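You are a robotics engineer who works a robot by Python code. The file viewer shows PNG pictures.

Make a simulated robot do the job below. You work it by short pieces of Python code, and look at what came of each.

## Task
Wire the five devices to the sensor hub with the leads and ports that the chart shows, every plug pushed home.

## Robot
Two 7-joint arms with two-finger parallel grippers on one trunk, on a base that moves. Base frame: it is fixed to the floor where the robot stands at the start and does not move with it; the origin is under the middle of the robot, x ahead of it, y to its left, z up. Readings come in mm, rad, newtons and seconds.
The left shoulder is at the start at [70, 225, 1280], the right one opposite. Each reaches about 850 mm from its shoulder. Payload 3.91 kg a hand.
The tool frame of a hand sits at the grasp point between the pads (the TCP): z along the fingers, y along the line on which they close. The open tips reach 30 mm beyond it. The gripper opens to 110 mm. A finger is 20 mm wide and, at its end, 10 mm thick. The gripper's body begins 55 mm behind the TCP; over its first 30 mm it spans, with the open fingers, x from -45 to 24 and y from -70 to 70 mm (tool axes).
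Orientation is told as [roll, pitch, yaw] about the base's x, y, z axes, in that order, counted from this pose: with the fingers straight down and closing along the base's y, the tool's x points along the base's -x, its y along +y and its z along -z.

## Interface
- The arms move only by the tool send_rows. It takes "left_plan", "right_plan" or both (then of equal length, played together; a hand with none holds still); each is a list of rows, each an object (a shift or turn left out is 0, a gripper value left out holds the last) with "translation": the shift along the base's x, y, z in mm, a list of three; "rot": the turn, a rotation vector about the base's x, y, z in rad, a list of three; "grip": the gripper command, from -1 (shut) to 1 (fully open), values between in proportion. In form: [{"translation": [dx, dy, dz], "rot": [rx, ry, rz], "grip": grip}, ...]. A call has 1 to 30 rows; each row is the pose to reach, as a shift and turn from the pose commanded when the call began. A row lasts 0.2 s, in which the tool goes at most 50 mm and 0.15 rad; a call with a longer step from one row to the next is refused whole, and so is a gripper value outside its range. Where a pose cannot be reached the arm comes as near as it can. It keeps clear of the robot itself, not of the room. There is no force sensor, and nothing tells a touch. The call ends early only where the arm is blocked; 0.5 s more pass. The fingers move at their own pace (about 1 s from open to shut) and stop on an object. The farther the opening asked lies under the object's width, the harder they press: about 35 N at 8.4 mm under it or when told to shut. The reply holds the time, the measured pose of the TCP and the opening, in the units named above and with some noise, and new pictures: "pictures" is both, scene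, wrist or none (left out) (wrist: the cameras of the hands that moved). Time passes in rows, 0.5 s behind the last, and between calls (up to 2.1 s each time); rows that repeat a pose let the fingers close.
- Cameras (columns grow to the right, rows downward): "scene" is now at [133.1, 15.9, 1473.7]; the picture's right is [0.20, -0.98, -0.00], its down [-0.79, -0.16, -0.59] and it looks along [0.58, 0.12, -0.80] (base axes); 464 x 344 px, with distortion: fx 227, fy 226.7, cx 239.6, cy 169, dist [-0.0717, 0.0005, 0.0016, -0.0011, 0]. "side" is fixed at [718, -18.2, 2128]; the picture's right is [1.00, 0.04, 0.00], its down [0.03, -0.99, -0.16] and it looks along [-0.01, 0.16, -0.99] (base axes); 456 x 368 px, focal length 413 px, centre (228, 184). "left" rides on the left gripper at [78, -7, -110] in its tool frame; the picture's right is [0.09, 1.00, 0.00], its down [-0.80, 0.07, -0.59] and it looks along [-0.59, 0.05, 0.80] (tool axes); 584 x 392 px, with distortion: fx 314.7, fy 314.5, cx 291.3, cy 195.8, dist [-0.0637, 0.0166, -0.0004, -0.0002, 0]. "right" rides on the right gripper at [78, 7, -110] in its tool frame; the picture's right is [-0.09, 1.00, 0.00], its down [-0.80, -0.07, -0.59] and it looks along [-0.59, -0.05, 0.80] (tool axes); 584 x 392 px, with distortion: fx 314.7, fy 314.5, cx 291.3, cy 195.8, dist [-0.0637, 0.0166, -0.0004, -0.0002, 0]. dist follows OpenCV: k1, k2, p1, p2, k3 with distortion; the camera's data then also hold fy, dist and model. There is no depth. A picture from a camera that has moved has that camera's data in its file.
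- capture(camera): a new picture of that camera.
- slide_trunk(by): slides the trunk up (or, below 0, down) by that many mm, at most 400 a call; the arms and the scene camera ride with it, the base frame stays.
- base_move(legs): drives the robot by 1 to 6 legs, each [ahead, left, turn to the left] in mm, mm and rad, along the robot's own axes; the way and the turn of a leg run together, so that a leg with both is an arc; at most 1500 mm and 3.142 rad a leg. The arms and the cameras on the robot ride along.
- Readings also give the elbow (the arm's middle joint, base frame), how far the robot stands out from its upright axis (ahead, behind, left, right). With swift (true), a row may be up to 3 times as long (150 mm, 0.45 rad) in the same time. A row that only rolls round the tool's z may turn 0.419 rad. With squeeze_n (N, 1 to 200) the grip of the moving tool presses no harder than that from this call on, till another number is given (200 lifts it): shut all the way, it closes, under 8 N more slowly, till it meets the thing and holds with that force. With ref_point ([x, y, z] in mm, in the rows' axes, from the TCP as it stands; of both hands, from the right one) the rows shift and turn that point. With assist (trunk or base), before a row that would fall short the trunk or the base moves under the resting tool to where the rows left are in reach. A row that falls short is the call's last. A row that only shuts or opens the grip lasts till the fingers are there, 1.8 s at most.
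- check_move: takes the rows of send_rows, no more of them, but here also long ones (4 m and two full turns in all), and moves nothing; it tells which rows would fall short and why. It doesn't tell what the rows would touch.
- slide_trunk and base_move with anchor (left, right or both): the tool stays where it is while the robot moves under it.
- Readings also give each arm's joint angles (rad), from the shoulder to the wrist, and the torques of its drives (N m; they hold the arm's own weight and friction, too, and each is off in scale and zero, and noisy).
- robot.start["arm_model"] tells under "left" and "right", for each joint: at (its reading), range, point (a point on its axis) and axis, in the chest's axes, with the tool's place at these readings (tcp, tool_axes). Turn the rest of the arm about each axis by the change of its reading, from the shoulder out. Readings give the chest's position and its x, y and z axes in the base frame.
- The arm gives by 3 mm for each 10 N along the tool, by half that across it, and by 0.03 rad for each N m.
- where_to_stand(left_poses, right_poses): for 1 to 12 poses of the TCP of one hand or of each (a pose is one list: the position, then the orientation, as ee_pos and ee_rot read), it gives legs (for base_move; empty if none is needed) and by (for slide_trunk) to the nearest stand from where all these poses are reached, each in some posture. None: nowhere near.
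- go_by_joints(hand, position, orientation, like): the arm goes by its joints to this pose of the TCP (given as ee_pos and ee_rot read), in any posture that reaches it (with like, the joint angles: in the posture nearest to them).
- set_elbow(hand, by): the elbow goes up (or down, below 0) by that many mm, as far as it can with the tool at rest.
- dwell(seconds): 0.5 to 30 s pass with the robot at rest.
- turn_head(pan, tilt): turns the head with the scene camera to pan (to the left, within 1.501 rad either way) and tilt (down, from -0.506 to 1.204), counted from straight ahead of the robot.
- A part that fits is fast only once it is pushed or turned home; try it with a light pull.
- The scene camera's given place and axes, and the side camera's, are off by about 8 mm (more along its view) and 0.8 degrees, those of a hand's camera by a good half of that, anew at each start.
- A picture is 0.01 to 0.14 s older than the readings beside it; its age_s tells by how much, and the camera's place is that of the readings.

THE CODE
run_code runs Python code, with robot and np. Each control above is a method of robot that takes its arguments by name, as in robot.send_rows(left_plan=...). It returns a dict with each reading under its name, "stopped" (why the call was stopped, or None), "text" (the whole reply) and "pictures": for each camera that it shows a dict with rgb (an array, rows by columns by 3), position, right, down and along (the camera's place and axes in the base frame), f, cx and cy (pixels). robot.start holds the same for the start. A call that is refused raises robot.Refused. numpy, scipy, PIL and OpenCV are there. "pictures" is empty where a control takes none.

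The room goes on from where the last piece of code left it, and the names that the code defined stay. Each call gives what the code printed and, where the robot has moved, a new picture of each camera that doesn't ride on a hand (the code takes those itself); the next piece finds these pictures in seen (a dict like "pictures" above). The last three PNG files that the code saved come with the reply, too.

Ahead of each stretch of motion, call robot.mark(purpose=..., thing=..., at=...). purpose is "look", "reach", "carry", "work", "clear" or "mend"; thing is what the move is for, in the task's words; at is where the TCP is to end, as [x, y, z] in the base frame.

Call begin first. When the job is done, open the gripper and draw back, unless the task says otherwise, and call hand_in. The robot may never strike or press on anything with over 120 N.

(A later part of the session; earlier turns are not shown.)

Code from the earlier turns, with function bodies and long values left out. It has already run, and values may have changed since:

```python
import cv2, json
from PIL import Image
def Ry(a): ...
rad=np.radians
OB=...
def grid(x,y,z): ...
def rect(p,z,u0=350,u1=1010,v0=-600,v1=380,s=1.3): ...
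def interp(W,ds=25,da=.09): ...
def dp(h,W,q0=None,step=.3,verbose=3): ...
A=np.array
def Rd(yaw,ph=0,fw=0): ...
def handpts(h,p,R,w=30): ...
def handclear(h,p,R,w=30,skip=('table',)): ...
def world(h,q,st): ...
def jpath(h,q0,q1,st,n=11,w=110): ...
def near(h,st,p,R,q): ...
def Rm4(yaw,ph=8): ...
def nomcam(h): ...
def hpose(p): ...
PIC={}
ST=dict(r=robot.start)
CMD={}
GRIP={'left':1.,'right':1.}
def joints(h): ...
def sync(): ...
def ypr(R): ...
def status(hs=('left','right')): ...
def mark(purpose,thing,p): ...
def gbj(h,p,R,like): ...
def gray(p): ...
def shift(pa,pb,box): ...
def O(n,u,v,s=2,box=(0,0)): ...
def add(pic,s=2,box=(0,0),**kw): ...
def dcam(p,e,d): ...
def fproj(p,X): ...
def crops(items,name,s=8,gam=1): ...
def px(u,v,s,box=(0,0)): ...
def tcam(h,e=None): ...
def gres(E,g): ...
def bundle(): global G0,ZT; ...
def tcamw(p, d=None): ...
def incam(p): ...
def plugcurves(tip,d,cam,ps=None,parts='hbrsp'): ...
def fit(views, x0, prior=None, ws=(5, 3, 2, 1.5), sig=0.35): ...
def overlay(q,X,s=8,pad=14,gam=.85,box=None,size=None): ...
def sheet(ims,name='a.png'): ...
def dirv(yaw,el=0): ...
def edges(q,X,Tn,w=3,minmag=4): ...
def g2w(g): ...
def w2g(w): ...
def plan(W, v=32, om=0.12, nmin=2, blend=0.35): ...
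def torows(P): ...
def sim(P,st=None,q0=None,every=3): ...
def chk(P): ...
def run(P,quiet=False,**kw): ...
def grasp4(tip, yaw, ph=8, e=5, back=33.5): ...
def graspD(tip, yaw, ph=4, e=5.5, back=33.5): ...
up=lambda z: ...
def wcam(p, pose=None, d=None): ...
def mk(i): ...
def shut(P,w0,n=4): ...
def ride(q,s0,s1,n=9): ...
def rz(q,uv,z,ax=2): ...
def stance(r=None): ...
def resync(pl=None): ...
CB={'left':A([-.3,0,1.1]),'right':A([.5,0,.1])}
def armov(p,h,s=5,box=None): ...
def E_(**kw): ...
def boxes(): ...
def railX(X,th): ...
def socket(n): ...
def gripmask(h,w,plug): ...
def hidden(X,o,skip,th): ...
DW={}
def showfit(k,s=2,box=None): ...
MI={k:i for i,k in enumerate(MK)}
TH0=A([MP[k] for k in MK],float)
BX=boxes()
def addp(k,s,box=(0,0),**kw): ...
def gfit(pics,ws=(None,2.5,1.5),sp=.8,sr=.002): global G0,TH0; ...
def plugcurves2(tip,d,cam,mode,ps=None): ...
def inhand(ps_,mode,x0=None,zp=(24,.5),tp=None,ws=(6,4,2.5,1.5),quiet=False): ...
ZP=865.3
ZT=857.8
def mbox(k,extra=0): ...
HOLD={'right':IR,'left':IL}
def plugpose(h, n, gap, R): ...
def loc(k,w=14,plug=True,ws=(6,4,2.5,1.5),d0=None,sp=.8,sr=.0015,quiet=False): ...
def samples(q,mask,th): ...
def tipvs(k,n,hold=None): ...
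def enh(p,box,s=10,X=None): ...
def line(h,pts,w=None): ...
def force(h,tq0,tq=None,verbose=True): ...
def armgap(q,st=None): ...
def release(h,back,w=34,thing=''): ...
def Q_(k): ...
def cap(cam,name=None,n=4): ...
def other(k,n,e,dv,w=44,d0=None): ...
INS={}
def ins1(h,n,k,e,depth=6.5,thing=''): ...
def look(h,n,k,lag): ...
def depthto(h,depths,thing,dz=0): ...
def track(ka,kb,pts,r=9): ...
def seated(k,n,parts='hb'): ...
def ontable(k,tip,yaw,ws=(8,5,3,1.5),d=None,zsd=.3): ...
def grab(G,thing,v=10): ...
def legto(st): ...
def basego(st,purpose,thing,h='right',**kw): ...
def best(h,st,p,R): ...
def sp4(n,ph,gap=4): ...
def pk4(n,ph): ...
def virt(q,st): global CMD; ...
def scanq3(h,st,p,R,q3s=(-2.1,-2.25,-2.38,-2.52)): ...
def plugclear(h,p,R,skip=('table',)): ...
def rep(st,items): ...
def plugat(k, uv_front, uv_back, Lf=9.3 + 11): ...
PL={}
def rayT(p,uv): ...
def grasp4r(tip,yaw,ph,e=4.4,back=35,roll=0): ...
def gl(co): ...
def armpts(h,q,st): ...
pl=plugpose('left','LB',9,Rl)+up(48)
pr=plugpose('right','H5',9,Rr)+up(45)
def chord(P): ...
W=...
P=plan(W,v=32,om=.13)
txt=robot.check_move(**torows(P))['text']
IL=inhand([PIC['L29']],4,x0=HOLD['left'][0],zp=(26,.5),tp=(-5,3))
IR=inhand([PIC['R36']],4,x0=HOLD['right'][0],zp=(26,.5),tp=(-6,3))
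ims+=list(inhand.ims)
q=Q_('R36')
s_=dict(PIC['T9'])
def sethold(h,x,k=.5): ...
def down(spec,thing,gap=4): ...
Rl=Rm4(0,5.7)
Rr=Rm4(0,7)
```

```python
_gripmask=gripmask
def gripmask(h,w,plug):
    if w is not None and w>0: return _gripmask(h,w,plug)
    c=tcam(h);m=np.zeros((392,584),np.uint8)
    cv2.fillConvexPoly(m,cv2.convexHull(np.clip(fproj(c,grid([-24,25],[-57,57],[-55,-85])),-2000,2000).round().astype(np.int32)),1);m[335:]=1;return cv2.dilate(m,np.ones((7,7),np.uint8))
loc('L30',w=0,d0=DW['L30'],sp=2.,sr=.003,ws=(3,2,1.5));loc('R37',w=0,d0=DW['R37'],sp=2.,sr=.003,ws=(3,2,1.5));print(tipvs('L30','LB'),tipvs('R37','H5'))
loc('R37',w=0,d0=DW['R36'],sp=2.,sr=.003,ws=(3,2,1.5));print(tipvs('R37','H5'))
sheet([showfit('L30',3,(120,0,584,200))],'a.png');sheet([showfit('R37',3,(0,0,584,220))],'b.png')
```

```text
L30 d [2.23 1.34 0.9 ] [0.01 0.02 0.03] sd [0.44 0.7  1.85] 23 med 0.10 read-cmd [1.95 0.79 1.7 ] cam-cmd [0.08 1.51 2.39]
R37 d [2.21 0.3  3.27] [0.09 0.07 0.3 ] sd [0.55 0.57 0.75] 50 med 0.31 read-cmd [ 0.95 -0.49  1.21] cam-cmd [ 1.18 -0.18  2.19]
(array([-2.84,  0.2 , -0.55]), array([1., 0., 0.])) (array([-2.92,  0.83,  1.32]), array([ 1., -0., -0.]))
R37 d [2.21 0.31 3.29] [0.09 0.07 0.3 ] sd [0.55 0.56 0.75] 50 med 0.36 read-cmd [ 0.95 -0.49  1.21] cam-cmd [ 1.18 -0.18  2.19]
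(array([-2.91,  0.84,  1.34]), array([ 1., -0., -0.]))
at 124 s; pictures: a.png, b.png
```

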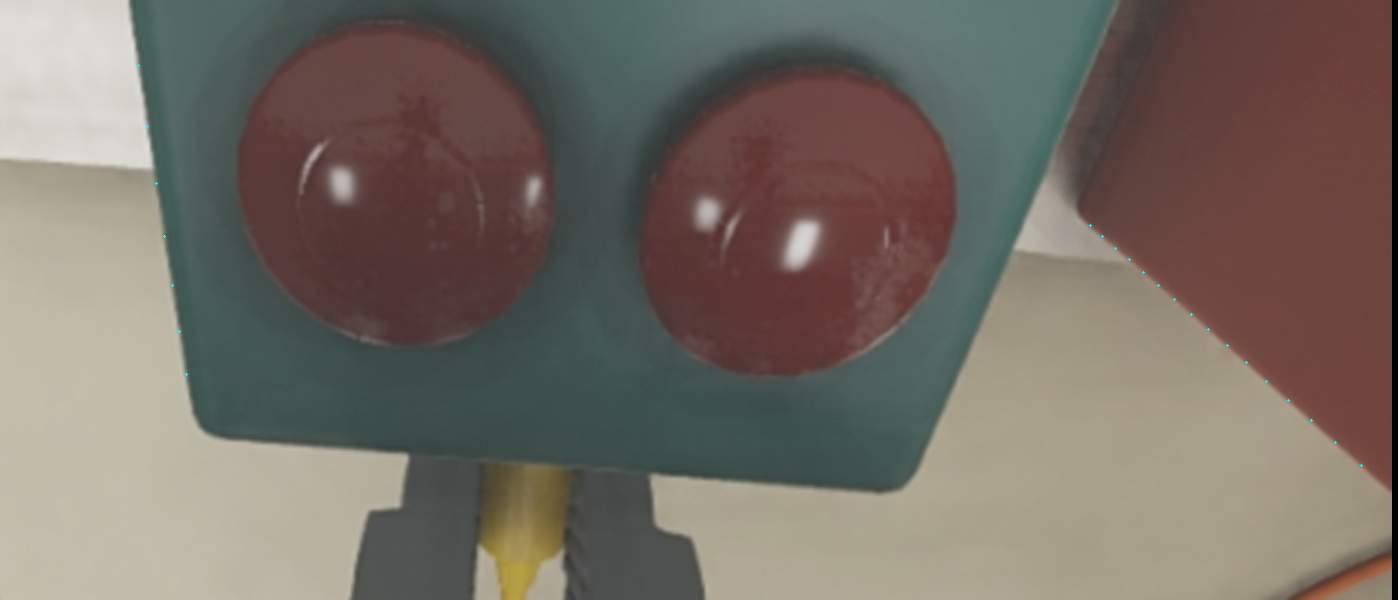

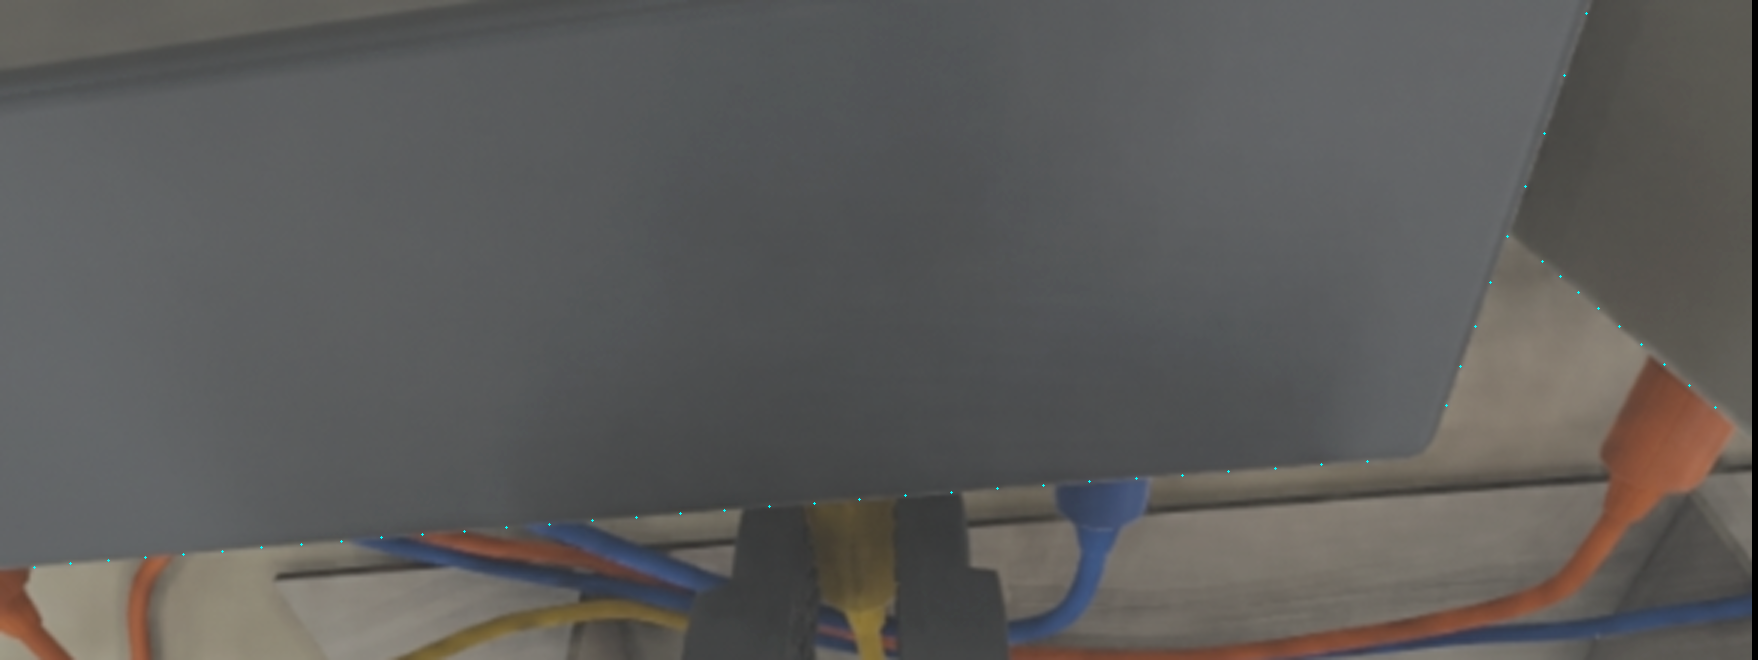

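```python
keepOB={k:OB[k] for k in OB if k.startswith('top')}
OB['topLB']=(A([748.5,225.5,962.5]),A([11,25,2.5]),np.eye(3))
loc('L30',w=0,d0=DW['L30'],sp=2.,sr=.003,ws=(3,2,1.5));print(tipvs('L30','LB'))
sheet([showfit('L30',3,(120,0,584,200))],'a.png')
OB.update(keepOB)
q=Q_('R37');Am,Tn,Wt=samples(q,PIC['R37']['mask'],TH0);X=railX(Am@TH0,TH0);uv,nn,wt=edges(q,X,Tn,2.5)
print(np.c_[X,fproj(q,X),((fproj(q,X)-uv)*nn).sum(1),wt].round(2)[::2])
```

```text
L30 d [2.23 1.34 0.9 ] [0.01 0.02 0.03] sd [0.44 0.7  1.85] 23 med 0.10 read-cmd [1.95 0.79 1.7 ] cam-cmd [0.08 1.51 2.39]
(array([-2.84,  0.2 , -0.55]), array([1., 0., 0.]))
[[ 725.58 -263.13  907.25  513.64   86.67    0.48    1.  ]
 [ 725.58 -263.13  916.46  525.82   96.89    0.41    1.  ]
 [ 725.58 -263.13  925.67  539.32  108.28   -0.17    1.  ]
 [ 725.58 -263.13  934.88  554.39  121.06   -0.75    1.  ]
 [ 725.58 -263.13  944.09  571.33  135.49   -0.78    1.  ]
 [ 736.34 -228.7   949.13  486.33  121.77   -0.06    1.  ]
 [ 745.22 -228.67  949.13  496.49   93.68    0.31    1.  ]
 [ 754.09 -228.64  949.13  507.96   61.64   -0.54    1.  ]
 [ 762.97 -228.61  949.13  521.09   24.73   -0.4     1.  ]
 [ 725.52 -222.25  949.3   455.37  153.32   -0.64    1.  ]
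 [ 725.48 -212.43  949.3   424.56  155.56   -0.09    1.  ]
 [ 725.45 -202.61  949.3   393.66  157.83   -0.37    1.  ]
 [ 725.41 -192.79  949.3   362.74  160.14    0.96    1.  ]
 [ 725.37 -182.96  949.3   331.91  162.47   -0.03    1.  ]
 [ 725.34 -173.14  949.3   301.26  164.82    0.77    1.  ]
 [ 725.3  -163.32  949.3   270.92  167.18    1.14    0.84]
 [ 725.27 -153.5   949.3   240.97  169.54   -0.12    1.  ]
 [ 725.23 -143.68  949.3   211.52  171.89   -0.06    1.  ]
 [ 725.2  -133.85  949.3   182.63  174.23   -0.71    1.  ]
 [ 725.16 -124.03  949.3   154.37  176.54    0.3     1.  ]
 [ 725.12 -114.21  949.3   126.78  178.82    0.62    1.  ]
 [ 725.09 -104.39  949.3    99.88  181.06   -0.13    1.  ]
 [ 725.05  -94.57  949.3    73.66  183.25   -0.13    1.  ]
 [ 725.02  -84.74  949.3    48.09  185.4     0.35    1.  ]
 [ 724.98  -74.92  949.3    23.12  187.5    -0.18    1.  ]]
at 124 s; pictures: a.png
```

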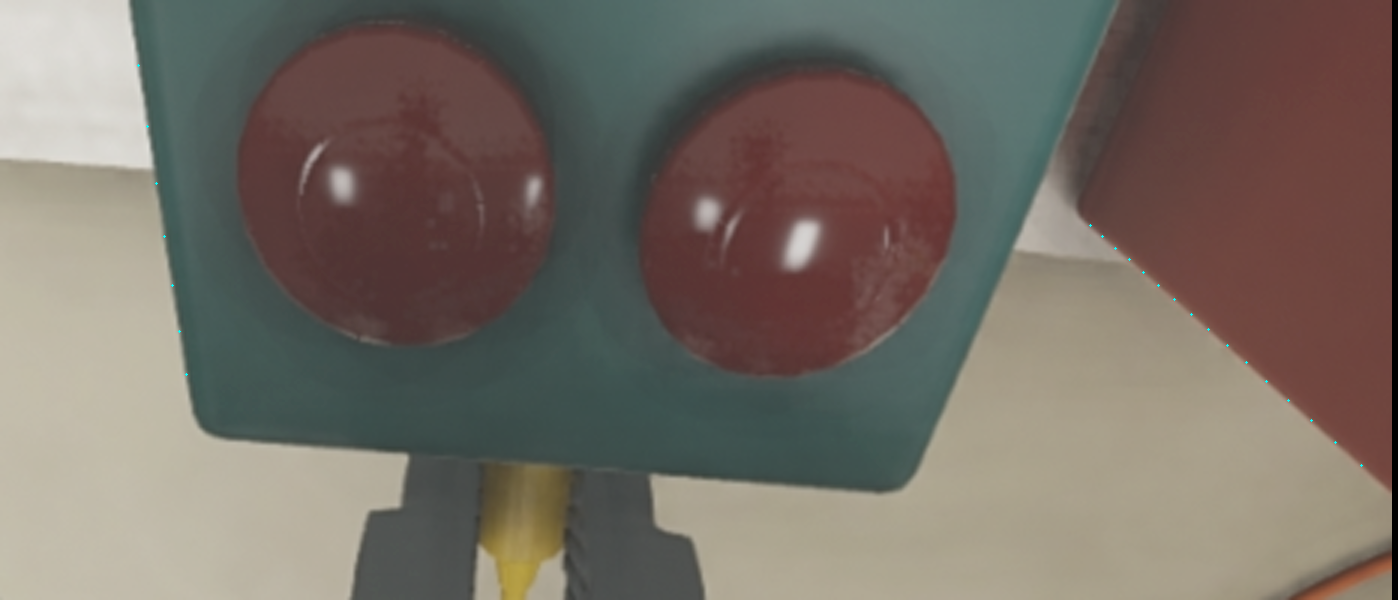

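```python
EXT={'LB':((13,8),4),'GS':((4,8),20),'VS':((14,22),22),'PV':((10,16),25),'TA':((3,8),12)}
def hidden(X,o,skip,th):
    hid=np.zeros(len(X),bool);d=o-X
    bs=[(k,lo@th,hi@th) for k,(lo,hi) in BX.items()]+[('top'+k,BX[k][0]@th*[1,1,0]+[a[0],a[1],th[MI['zd']]],BX[k][1]@th+[-a[0],-a[1],b]) for k,(a,b) in EXT.items()]
    for k,lo,hi in bs:
        if k==skip: continue
        with np.errstate(all='ignore'): t0=(lo-.8-X)/d;t1=(hi+.8-X)/d
        hid|=(np.minimum(t0,t1).max(1)<np.maximum(t0,t1).min(1))&(np.maximum(t0,t1).min(1)>0)
    c,hs,R=OB['chart'];Xl=(X-c)@R;dl=d@R;t0=(-hs-2-Xl)/dl;t1=(hs+2-Xl)/dl;a=np.minimum(t0,t1).max(1);hid|=(a<np.maximum(t0,t1).min(1))&(a>0)&(a<1)
    return hid
loc('L30',w=0,d0=DW['L30'],sp=2.,sr=.003,ws=(5,3,2,1.5));print(tipvs('L30','LB'))
sheet([showfit('L30',3,(120,0,584,200))],'a.png')
```

```text
L30 d [1.78 1.06 1.09] [-0.04 -0.04  0.23] sd [0.11 0.09 0.18] 44 med 0.17 read-cmd [1.95 0.79 1.7 ] cam-cmd [0.08 1.51 2.39]
(array([-3.26,  0.01, -0.34]), array([1.  , 0.01, 0.  ]))
at 124 s; pictures: a.png
```

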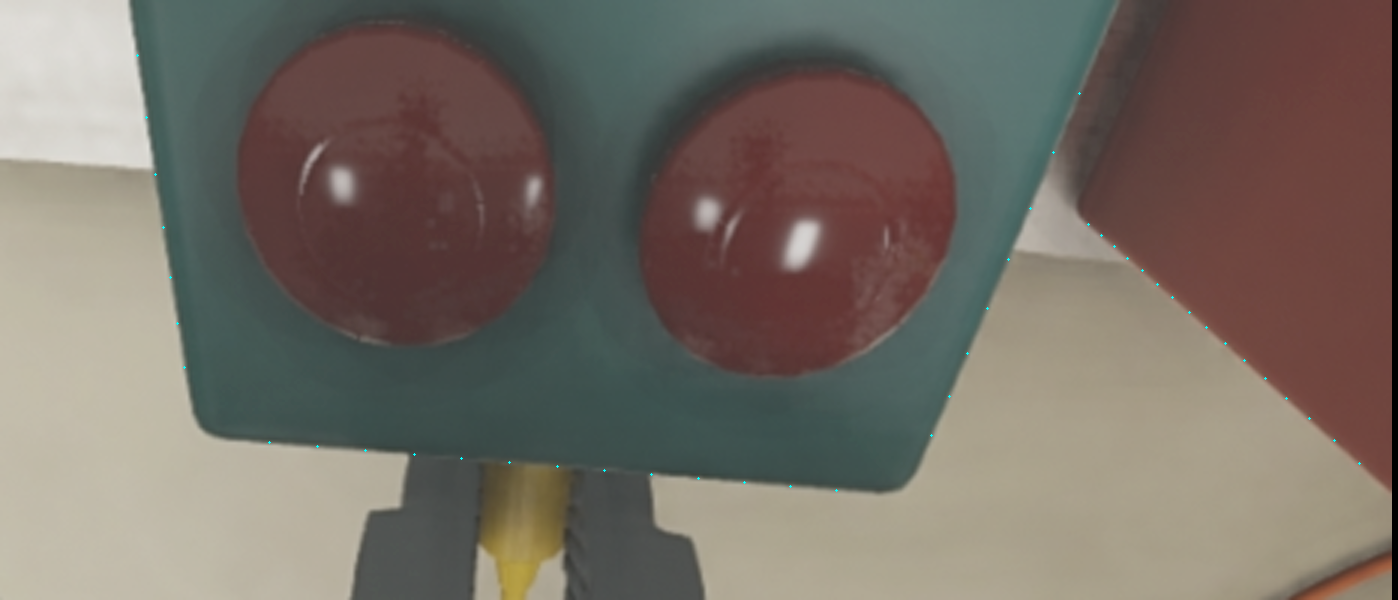

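```python
def look(h,n,k,lag):
    cap(h,k);best=None;d0=DW[INS[h]['k']].copy()
    for l in lag:
        t,R=loc(k,w=0,d0=d0-[l,0,0,0,0,0],ws=(5,3,1.5),sp=A([6,1.5,1.5]),quiet=True);q=Q_(k);Am,Tn,Wt=samples(q,PIC[k]['mask'],TH0);X=railX(Am@TH0,TH0);uv,nn,wt=edges(q,X,Tn,1.5)
        sc_=(wt*np.exp(-(((fproj(q,X)-uv)*nn).sum(1)/.6)**2)).mean()
        if best is None or sc_>best[0]: best=(sc_,DW[k].copy())
    DW[k]=best[1];e,dv=tipvs(k,n);F=force(h,INS[h]['tq0'],verbose=False)
    print(k,'cmd depth %.1f'%(CMD[h][0]-INS[h]['base'])[0],'tip-socket',e,'score %.2f'%best[0],'F',F,'read lag',PIC[k]['pose'][0]-PIC[k]['read'][0],'w',ST['r'][h+'_gripper_width']);return e,dv
ins1('left','LB','L30',A([-3.25,0,-.25]),thing='yellow lead into the light barrier')
e,_=look('left','LB','L31',(0,2.5,5));status(['left'])
sheet([showfit('L31')],'b.png')
```

```text
L31 cmd depth 6.5 tip-socket [ 3.26 -0.03  0.05] score 0.68 F [ 4.13  0.32 -0.77] read lag [ 1.24 -1.25 -1.05] w 13.3
t 125.6 stop None stance [ 342.96  -15.53    4.26 1399.1 ]
  left [693.2  225.45 934.4 ] cmd [694.45 224.2  933.35] w 13.3 q [ 1.41  0.8  -2.08  1.83 -1.06 -0.17 -0.65] arm clr 202 elb [ 597.  434. 1354.]
at 126 s; pictures: scene, side, b.png
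```

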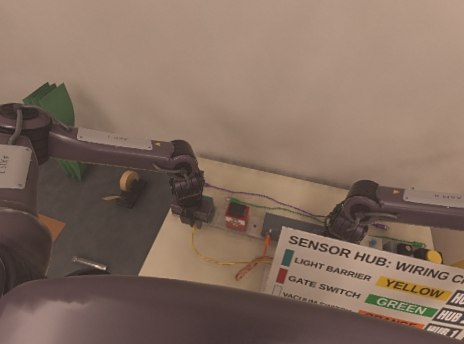

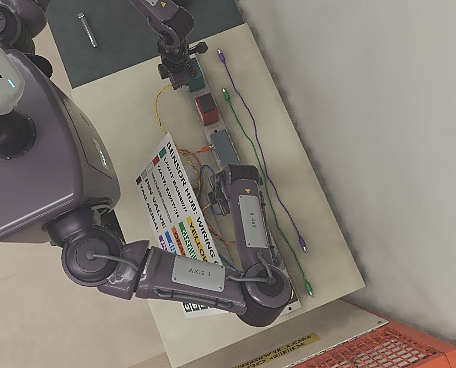

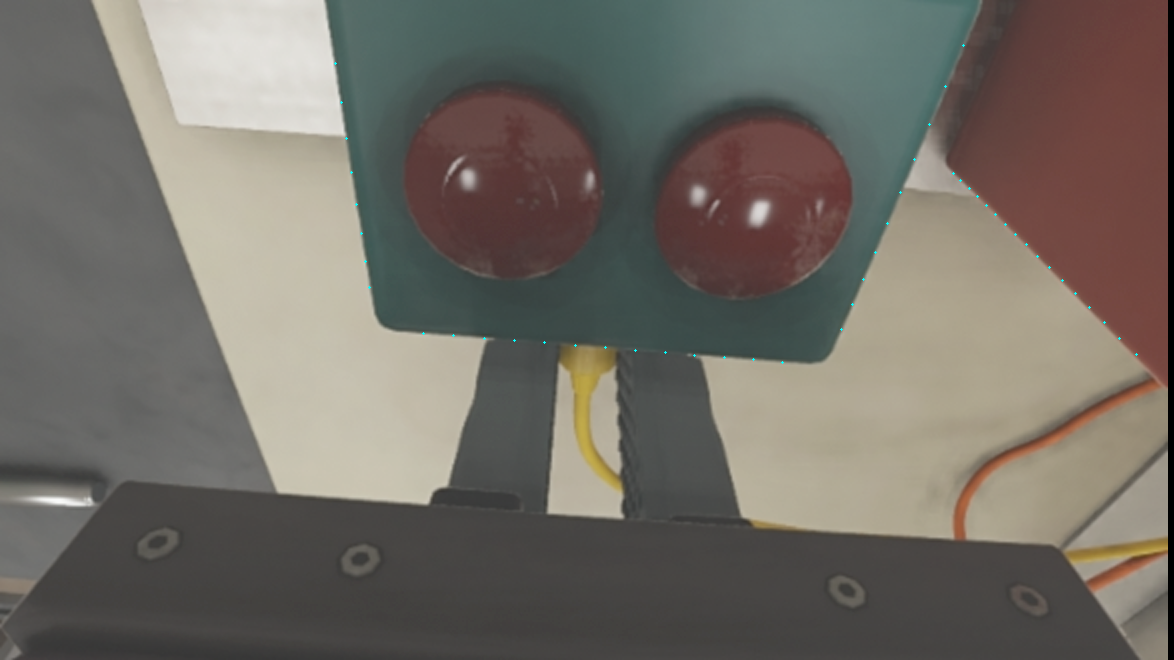

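```python
def home(h,n,k1,k2,thing,top=24):
    depthto(h,list(np.linspace(9,top,6)),thing)
    e,_=look(h,n,k1,(11,14,17))
    if not 8.9<e[0]<11.5: print('NOT HOME?');return
    depthto(h,[top-5,top-10,9.8,6],thing+' (light pull)')
    look(h,n,k2,(-5,-3,0));status([h])
home('left','LB','L32','L33','yellow lead into the light barrier')
sheet([showfit(k,1.6) for k in('L32','L33') if k in DW],'b.png')
```

```text
L32 cmd depth 24.0 tip-socket [ 9.79 -0.08 -0.85] score 0.48 F [16.44  0.85 -4.32] read lag [12.13 -1.58 -1.95] w 13.3
L33 cmd depth 6.0 tip-socket [ 9.64  0.01 -0.41] score 0.63 F [-2.21 -1.2   0.76] read lag [-4.84 -1.49 -1.45] w 13.3
t 128.0 stop None stance [ 346.02  -13.6     4.21 1399.7 ]
  left [698.79 225.69 934.8 ] cmd [693.95 224.2  933.35] w 13.3 q [ 1.41  0.8  -2.07  1.83 -1.06 -0.19 -0.65] arm clr 204 elb [ 597.  434. 1352.]
at 128 s; pictures: scene, side, b.png
```

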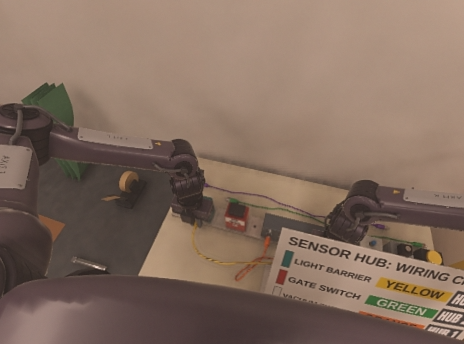

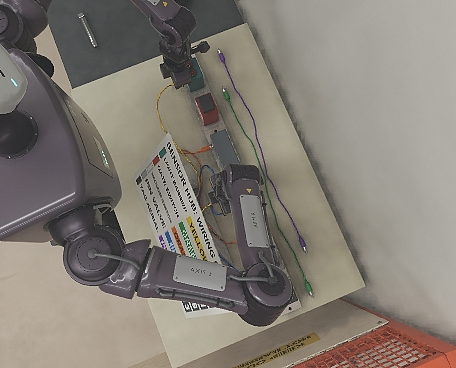

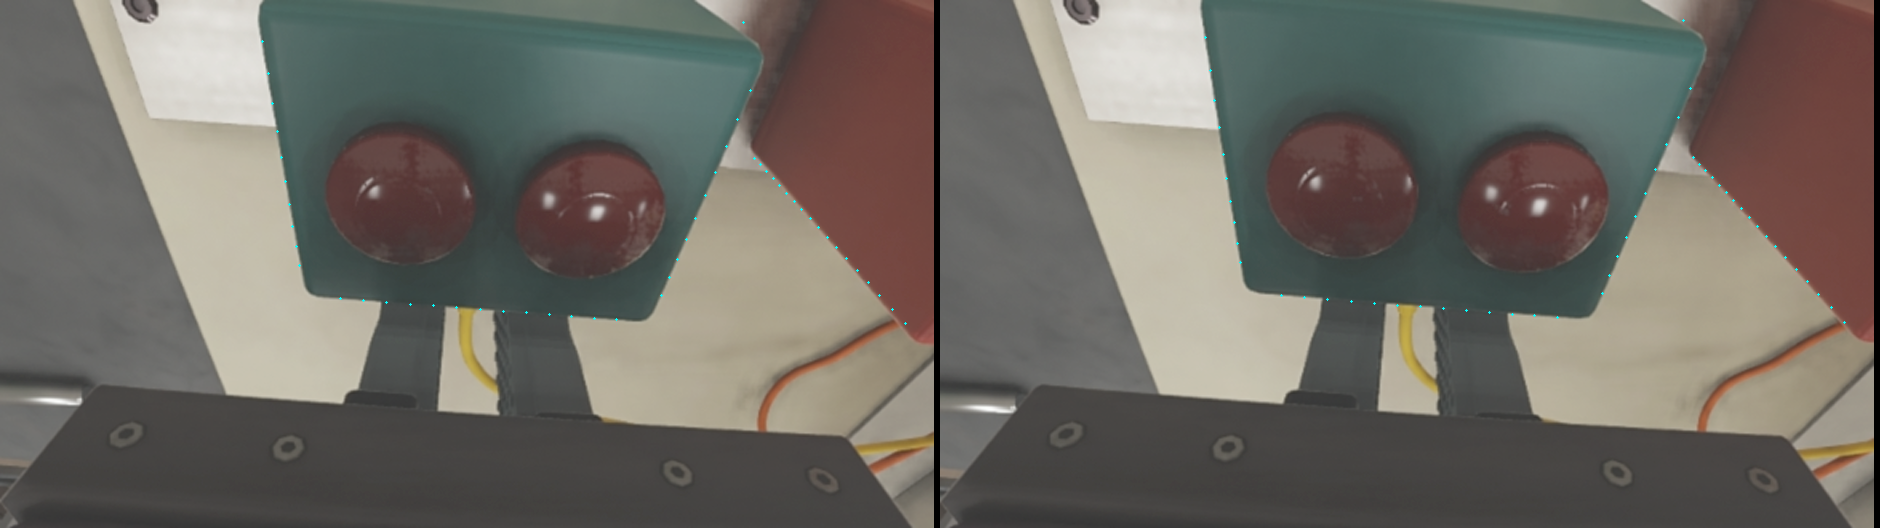

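```python
release('left',[3.5,0,0],34,'yellow lead')
p0=CMD['left'][0];gl_=grasp4r(A([862,299,ZP]),90,7)
WL={'left':[(p0+[-3,0,60],Rm4(3,6),None),(A([712,232,1028.]),Rm4(20,6),None),(A([830,255,1028.]),Rm4(72,7),None),(gl_[0]-gl_[1][:,2]*60,gl_[1],30)]}
P=plan(WL,v=36,om=.14);qe=sim(P,every=2)
mark('reach','purple lead',WL['left'][-1][0]);run(P)
cap('left','L34');cap('right','R38')
loc('R38',w=0,d0=DW['R37'],sp=2.,sr=.003,ws=(4,3,2,1.5));print(tipvs('R38','H5'))
sheet([PIC['L34']['rgb'],showfit('R38',1.6)],'a.png')
```

```text
l 0 [697. 224. 940.] [ 1.41  0.8  -2.06  1.82 -1.07 -0.17 -0.65]  arm 203 self 198 (15, 'LB')
   l 2 [697. 225. 996.] [ 1.52  0.87 -2.01  1.95 -1.19 -0.11 -0.5 ]  arm 205 self 189 (17, 'LB')
   l 4 [ 717.  233. 1024.] [ 1.56  0.91 -1.94  1.93 -1.24 -0.04 -0.27]  arm 191 self 197 (21, 'topLB')
   l 6 [ 751.  240. 1028.] [ 1.55  0.88 -1.91  1.81 -1.24  0.02 -0.09]  arm 165 self 225 (27, 'topLB')
   l 8 [ 787.  247. 1028.] [ 1.53  0.84 -1.87  1.67 -1.23  0.06  0.1 ]  arm 137 self 231 (27, 'topLB')
   l 10 [ 822.  254. 1022.] [ 1.49  0.79 -1.84  1.52 -1.21  0.08  0.28]  arm 111 self 225 (34, 'topLB')
   l 12 [851. 268. 976.] [ 1.39  0.72 -1.83  1.31 -1.12  0.08  0.43]  arm 91 self 215 (47, 'LB')
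   l 14 [862. 274. 950.] [ 1.33  0.67 -1.83  1.2  -1.07  0.08  0.47]  arm 85 self 209 (56, 'topLB')
left 15 rows; min arm 85 (15, 'LB') margin 0.22
t 132.5 stop None stance [ 344.59  -13.85    4.25 1401.4 ]
  left [862.26 275.08 950.7 ] cmd [862.   274.43 950.26] w 30.8 q [ 1.32  0.68 -1.81  1.21 -1.08  0.06  0.47] arm clr 86 elb [ 620.  409. 1338.]
R38 d [ 2.38 -0.15  3.52] [0.07 0.03 0.31] sd [0.54 0.55 0.73] 51 med 0.32 read-cmd [ 1.03 -0.31  2.21] cam-cmd [ 1.52 -0.61  2.59]
(array([-2.72,  0.38,  1.59]), array([ 1., -0.,  0.]))
at 132 s; pictures: scene, side, a.png
```

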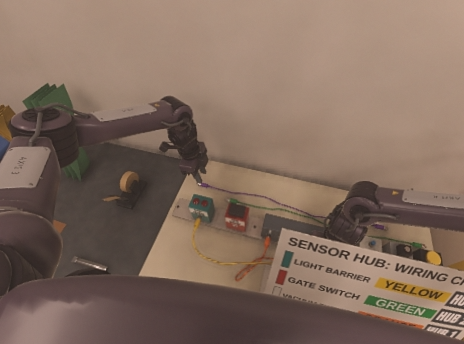

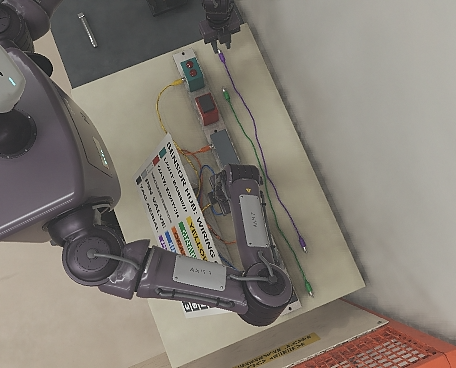

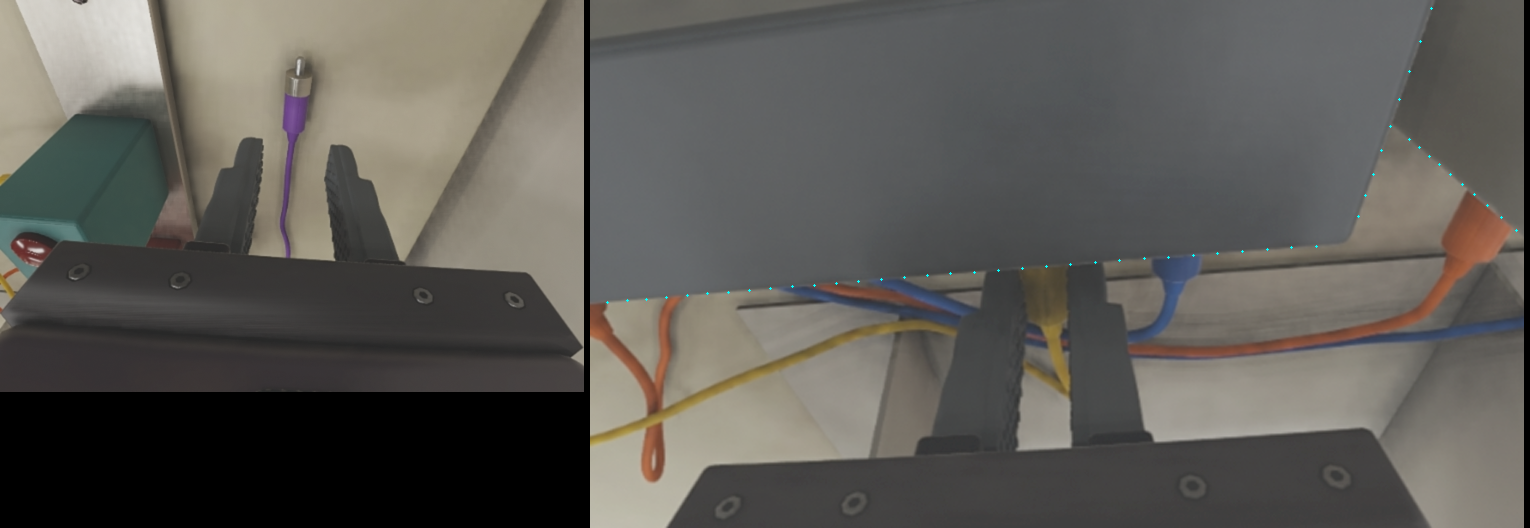

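```python
ins1('right','H5','R38',A([-3.1,.1,1.0]),thing='yellow lead into hub port 5')
e,_=look('right','H5','R39',(0,2.5,5));status(['right'])
sheet([showfit('R39')],'b.png')
```

```text
R39 cmd depth 6.5 tip-socket [ 3.13 -0.49 -1.14] score 0.41 F [ 6.24  0.48 -2.78] read lag [ 1.69 -0.22 -1.61] w 13.4
t 133.6 stop None stance [ 343.82  -14.6     4.24 1402.7 ]
  right [ 694.61 -163.83  932.9 ] cmd [ 696.3  -164.05  931.29] w 13.4 q [ 1.39  0.73 -2.09  1.89 -1.03 -0.21 -0.39] arm clr 42 elb [ 672. -402. 1348.]
at 134 s; pictures: scene, side, b.png
```

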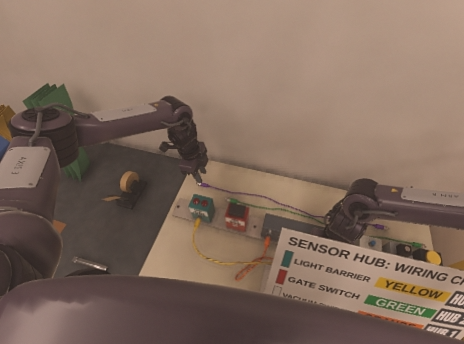

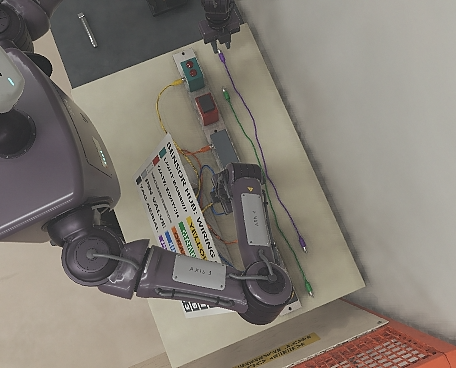

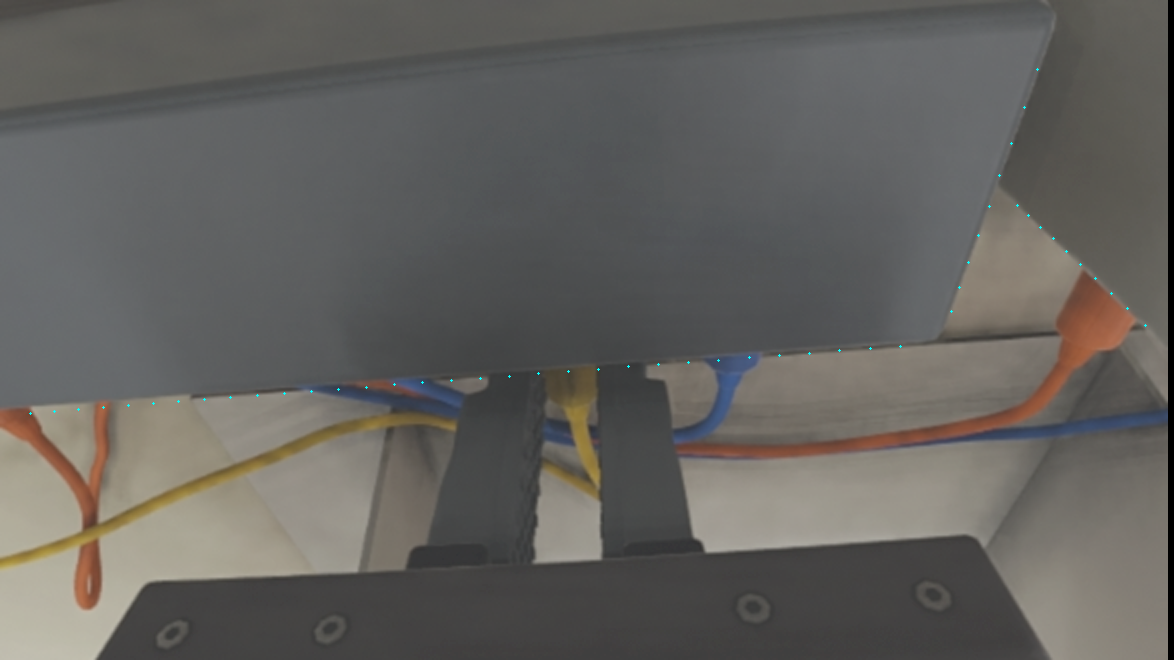

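```python
home('right','H5','R40','R41','yellow lead into hub port 5')
sheet([showfit(k,1.6) for k in('R40','R41') if k in DW],'b.png')
```

```text
R40 cmd depth 24.0 tip-socket [11.97  1.16  1.41] score 0.61 F [22.42  1.58 -3.47] read lag [11.53 -0.95 -3.41] w 13.4
NOT HOME?
at 135 s; pictures: scene, side, b.png
```

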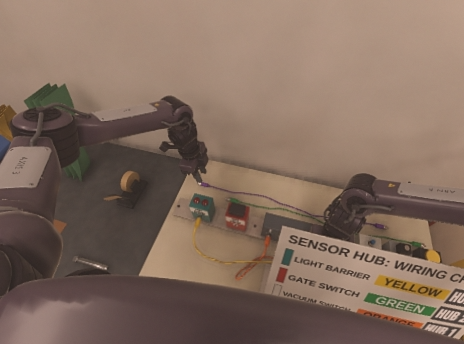

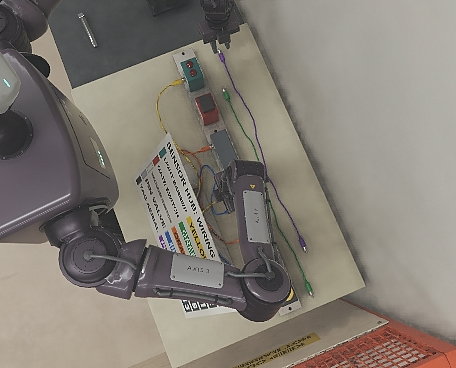

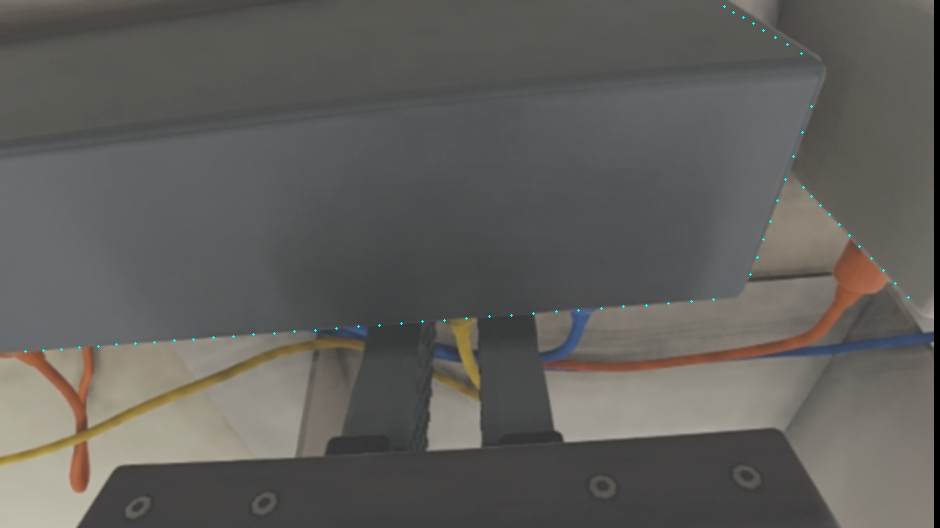

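```python
depthto('right',[19,14,10,6.5],'yellow lead in hub port 5 (light pull)')
look('right','H5','R41',(-5,-3,0));status(['right'])
sheet([showfit('R41')],'b.png')
```

```text
R41 cmd depth 6.5 tip-socket [10.74  0.53  0.88] score 0.66 F [-3.84  0.14  3.57] read lag [-5.17 -0.87 -2.01] w 13.3
t 136.1 stop None stance [ 347.16  -14.23    4.28 1402.2 ]
  right [ 701.48 -163.18  933.3 ] cmd [ 696.3  -164.05  931.29] w 13.3 q [ 1.38  0.73 -2.08  1.88 -1.04 -0.21 -0.39] arm clr 46 elb [ 674. -403. 1352.]
at 136 s; pictures: scene, side, b.png
```

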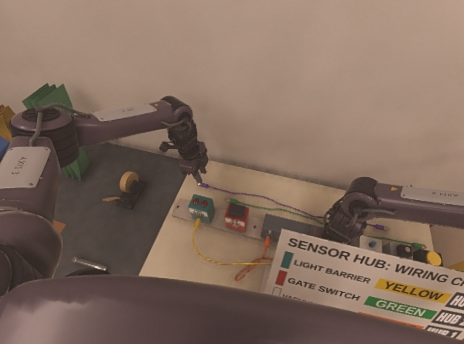

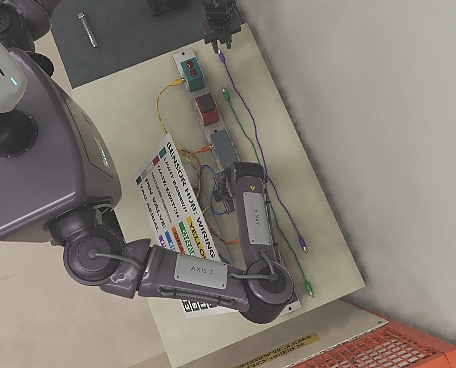

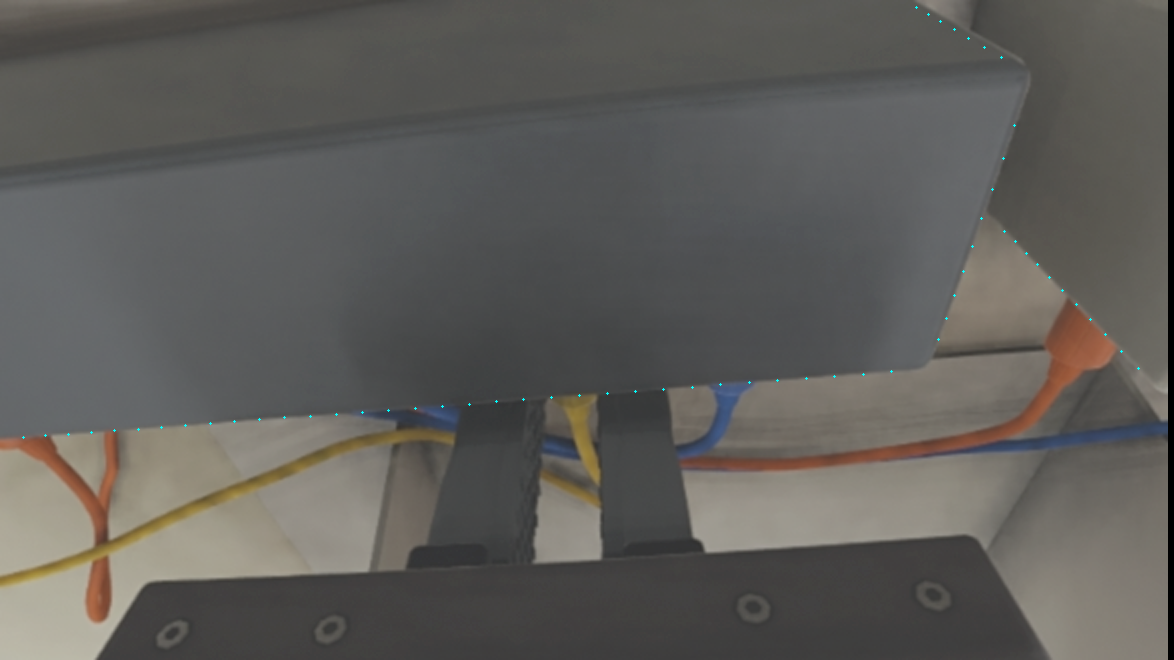

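```python
DW['L34']=np.zeros(6);PL['purL']=plugat('L34',(296,96),(293,131));sheet([ontable.im],'a.png')
q=Q_('R33')
for uv in((941,50),(930,105),(931,140),(915,228),(897,275)): print('green cable',rz(q,A([uv[0]-590.,uv[1]]),ZT+2,2))
GG={'left':grasp4r(A([*PL['purL'][0][:2],ZP]),PL['purL'][1],7,4.4),'right':grasp4r(A([*PL['purR'][0][:2],ZP]),PL['purR'][1],6,4.4)}
keep=dict(CMD);gk=GRIP['right'];p0=CMD['right'][0]+[4,0,0];CMD['right']=(p0,CMD['right'][1]);GRIP['right']=w2g(28)
offr=A([0,-1.,1.5]);ppr=GG['right'][0]-GG['right'][1][:,2]*24-offr;ppl=GG['left'][0]-GG['left'][1][:,2]*24
def both(p0):
    WR=[(p0+[-3,0,58],Rm4(-2,7),None),(A([722,-190,1012.]),Rm4(-18,6),None),(A([835,-290,1014.]),Rm4(-68,6),None),(A([864,-372,960.]),Rm4(-88,6),26),(ppr,GG['right'][1],26)]
    a=CMD['left'][0];WL=[(a+(ppl-a)*f,GG['left'][1],28) for f in(0.,0.,.2,.6,1)]
    return plan({'left':WL,'right':WR},v=34,om=.14)
P=both(p0);qe=sim(P,every=3);sim({h:[(GG[h][0],GG[h][1],20)] for h in GG},q0=qe)
CMD.update(keep);GRIP['right']=gk
```

```text
L34 tip [861.53 300.3  865.05] yaw 89.9 rms 0.25
green cable [ 827.81 -423.28  859.8 ]
green cable [ 827.97 -387.83  859.8 ]
green cable [ 822.32 -360.83  859.8 ]
green cable [ 819.25 -264.4   859.8 ]
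green cable [ 826.96 -184.15  859.8 ]
   l 0 [862. 274. 950.] [ 1.31  0.68 -1.81  1.21 -1.07  0.06  0.47]  arm 84 self 209 (56, 'topLB')
   l 3 [862. 274. 950.] [ 1.31  0.68 -1.81  1.21 -1.07  0.06  0.47]  arm 84 self 209 (56, 'topLB')
   l 6 [862. 274. 947.] [ 1.31  0.68 -1.81  1.2  -1.07  0.06  0.46]  arm 84 self 208 (54, 'LB')
   l 9 [862. 274. 943.] [ 1.3   0.67 -1.81  1.19 -1.06  0.06  0.46]  arm 84 self 207 (51, 'LB')
   l 12 [862. 273. 931.] [ 1.28  0.65 -1.82  1.16 -1.04  0.06  0.45]  arm 85 self 204 (42, 'LB')
   l 15 [861. 271. 915.] [ 1.25  0.62 -1.83  1.12 -1.01  0.07  0.44]  arm 85 self 200 (33, 'LB')
left 16 rows; min arm 84 (33, 'LB') margin 0.39
   r 0 [ 700. -164.  938.] [ 1.39  0.73 -2.08  1.88 -1.05 -0.2  -0.38]  arm 47 self 175 (13, 'hub')
   r 3 [ 714. -182. 1005.] [ 1.51  0.87 -2.    2.01 -1.17 -0.12 -0.16]  arm 66 self 169 (24, 'hub')
   r 6 [ 766. -229. 1013.] [ 1.53  0.98 -1.96  1.88 -1.17 -0.04  0.03]  arm 85 self 218 (23, 'VS')
   r 9 [ 821. -280. 1011.] [ 1.51  1.02 -1.92  1.67 -1.15  0.04  0.23]  arm 84 self 248 (27, 'VS')
   r 12 [ 859. -357.  969.] [ 1.41  1.02 -1.92  1.37 -1.04  0.11  0.35]  arm 67 self 248 (54, 'topPV')
   r 15 [ 864. -376.  913.] [ 1.28  0.94 -1.94  1.19 -0.91  0.15  0.37]  arm 38 self 238 (31, 'PV')
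right 16 rows; min arm 38 (13, 'hub') margin 0.29
   l 0 [861. 268. 891.] [ 1.21  0.58 -1.84  1.04 -0.97  0.08  0.42]  arm 86 self 192 (30, 'LB')
left 1 rows; min arm 86 (30, 'LB') margin 0.50
   r 0 [ 864. -375.  891.] [ 1.23  0.9  -1.95  1.12 -0.87  0.17  0.37]  arm 26 self 231 (30, 'PV')
right 1 rows; min arm 26 (30, 'PV') margin 0.60
at 136 s; pictures: a.png
```

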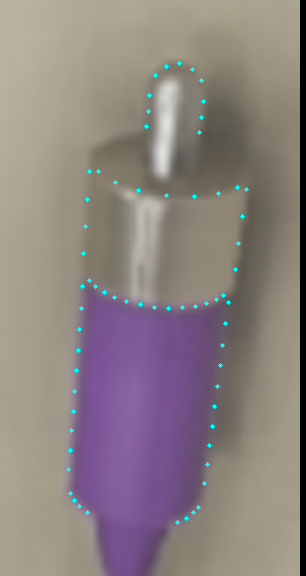

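```python
release('right',[4,0,0],28,'yellow lead')
P=both(CMD['right'][0]);sim(P,every=0)
mark('reach','purple lead',ppr);run(P)
cap('left','L35');cap('right','R42')
ims=[]
tl_,yl_=ontable('L35',PL['purL'][0],PL['purL'][1],d=np.zeros(6),zsd=1.5);ims.append(ontable.im)
tr_,yr_=ontable('R42',PL['purR'][0]+[0,1,0],PL['purR'][1],d=np.zeros(6),zsd=1.5);ims.append(ontable.im)
for k in('L35','R42'): p=PIC[k];print(k,'read-cmd',p['read'][0]-p['pose'][0],'cam-cmd',hpose(p)[0]+hpose(p)[1]@CB[p['cam']]-p['pose'][0])
sheet(ims,'b.png');sheet([PIC['L35']['rgb'],PIC['R42']['rgb']],'a.png')
```

```text
left 16 rows; min arm 85 (33, 'LB') margin 0.39
right 16 rows; min arm 37 (13, 'hub') margin 0.29
t 141.1 stop None stance [ 344.49  -15.55    4.25 1397.5 ]
  left [864.07 271.54 915.8 ] cmd [861.5  271.35 914.53] w 28.5 q [ 1.29  0.63 -1.86  1.13 -1.01  0.09  0.46] arm clr 86 elb [ 625.  397. 1321.]
  right [ 863.11 -378.67  915.2 ] cmd [ 863.76 -376.43  913.13] w 26.4 q [ 1.31  0.96 -1.94  1.22 -0.93  0.15  0.38] arm clr 41 elb [ 627. -457. 1342.]
L35 tip [861.07 300.12 863.88] yaw 89.5 rms 0.16
R42 tip [ 865.7  -402.93  862.18] yaw -89.4 rms 0.33
L35 read-cmd [2.57 0.19 1.27] cam-cmd [1.57 0.03 0.48]
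R42 read-cmd [-0.64 -2.24  2.07] cam-cmd [ 1.07 -1.93  2.45]
at 141 s; pictures: scene, side, b.png, a.png
```

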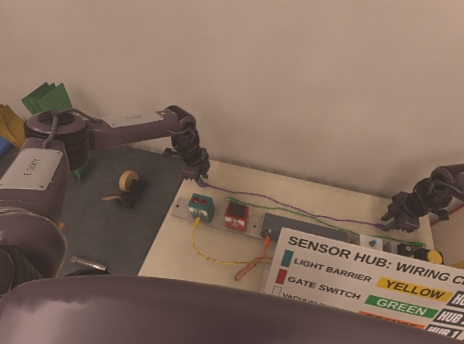

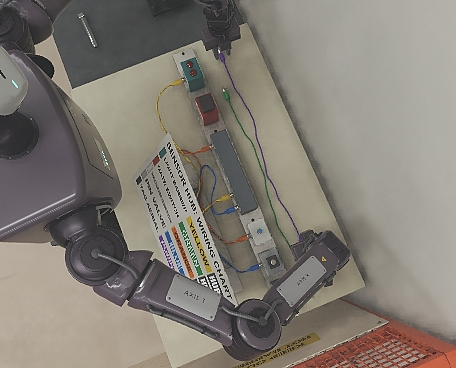

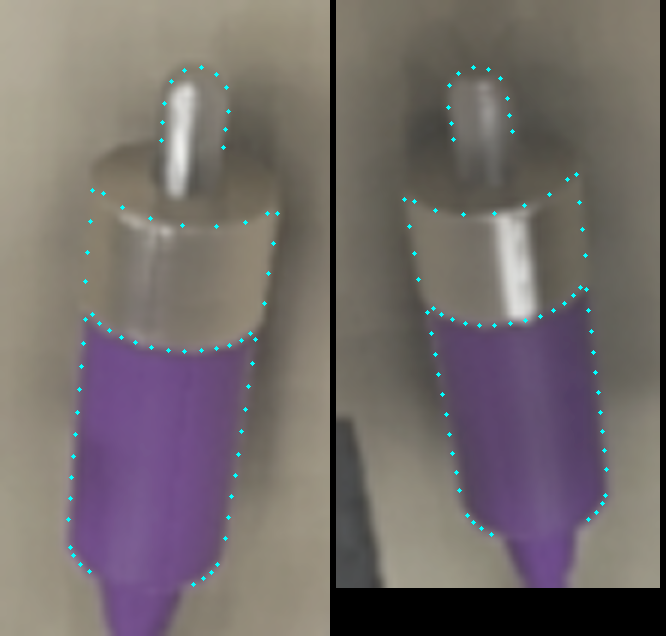

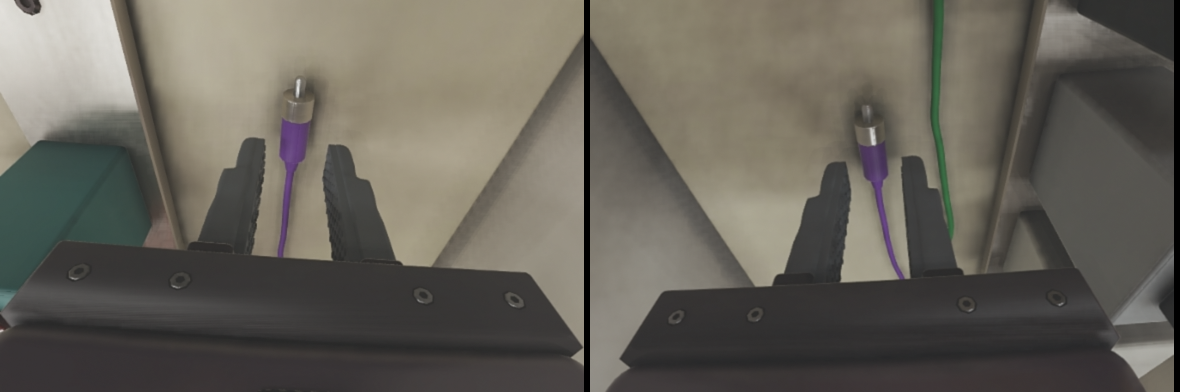

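```python
def graspfrom(k,t,y,dz,ph,e=4.4,roll=0):
    t,y=ontable(k,t+up(dz),y,d=A([0,0,dz,0,0,0.]),zsd=.2,ws=(4,2.5,1.5));return grasp4r(A([t[0],t[1],ZP-dz]),y,ph,e,35,roll)
GG={'left':graspfrom('L35',tl_,yl_,.9,7),'right':graspfrom('R42',tr_,yr_,2.1,6)}
print({h:GG[h][0] for h in GG});sim({h:[(GG[h][0],GG[h][1],20)] for h in GG})
grab(GG,'purple lead')
cap('left','L36');cap('right','R43')
IL=inhand([PIC['L36']],4,x0=A([2,0,26,0,rad(-7)]),zp=(26,.5),tp=(-7,3));ims=list(inhand.ims)
IR=inhand([PIC['R43']],4,x0=A([2,0,26,0,rad(-6)]),zp=(26,.5),tp=(-6,3));ims+=list(inhand.ims)
sheet(ims,'b.png');sheet([PIC['L36']['rgb'],PIC['R43']['rgb']],'a.png')
```

```text
L35 tip [861.02 300.38 865.23] yaw 89.5 rms 0.13
R42 tip [ 865.51 -403.52  865.22] yaw -89.7 rms 0.22
{'left': array([860.75, 268.5 , 889.81]), 'right': array([ 865.34, -371.2 ,  888.66])}
   l 0 [861. 269. 890.] [ 1.23  0.58 -1.88  1.05 -0.96  0.1   0.43]  arm 87 self 193 (29, 'LB')
left 1 rows; min arm 87 (29, 'LB') margin 0.51
   r 0 [ 865. -371.  889.] [ 1.24  0.88 -1.95  1.12 -0.87  0.17  0.38]  arm 22 self 230 (32, 'PV')
right 1 rows; min arm 22 (32, 'PV') margin 0.59
t 143.6 stop None stance [ 344.49  -15.55    4.25 1397.5 ]
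  left [862.78 268.17 891.2 ] cmd [860.75 268.5  889.81] w 13.4 q [ 1.24  0.58 -1.87  1.06 -0.97  0.09  0.43] arm clr 86 elb [ 629.  380. 1305.]
  right [ 866.57 -370.47  892.1 ] cmd [ 865.34 -371.2   888.66] w 13.0 q [ 1.25  0.9  -1.94  1.15 -0.89  0.15  0.38] arm clr 26 elb [ 634. -444. 1326.]
left centre [ 3.42 -0.06 24.88] yaw,tilt [ 0.34 -8.2 ] tip [36.08  0.14 20.17] sd [0.29 0.09 0.48] [0.26 0.42] rms 0.32
right centre [ 4.07 -0.12 23.96] yaw,tilt [ 0.07 -7.46] tip [36.79 -0.08 19.67] sd [0.47 0.12 0.65] [0.29 0.5 ] rms 0.18
at 144 s; pictures: scene, side, b.png, a.png
```

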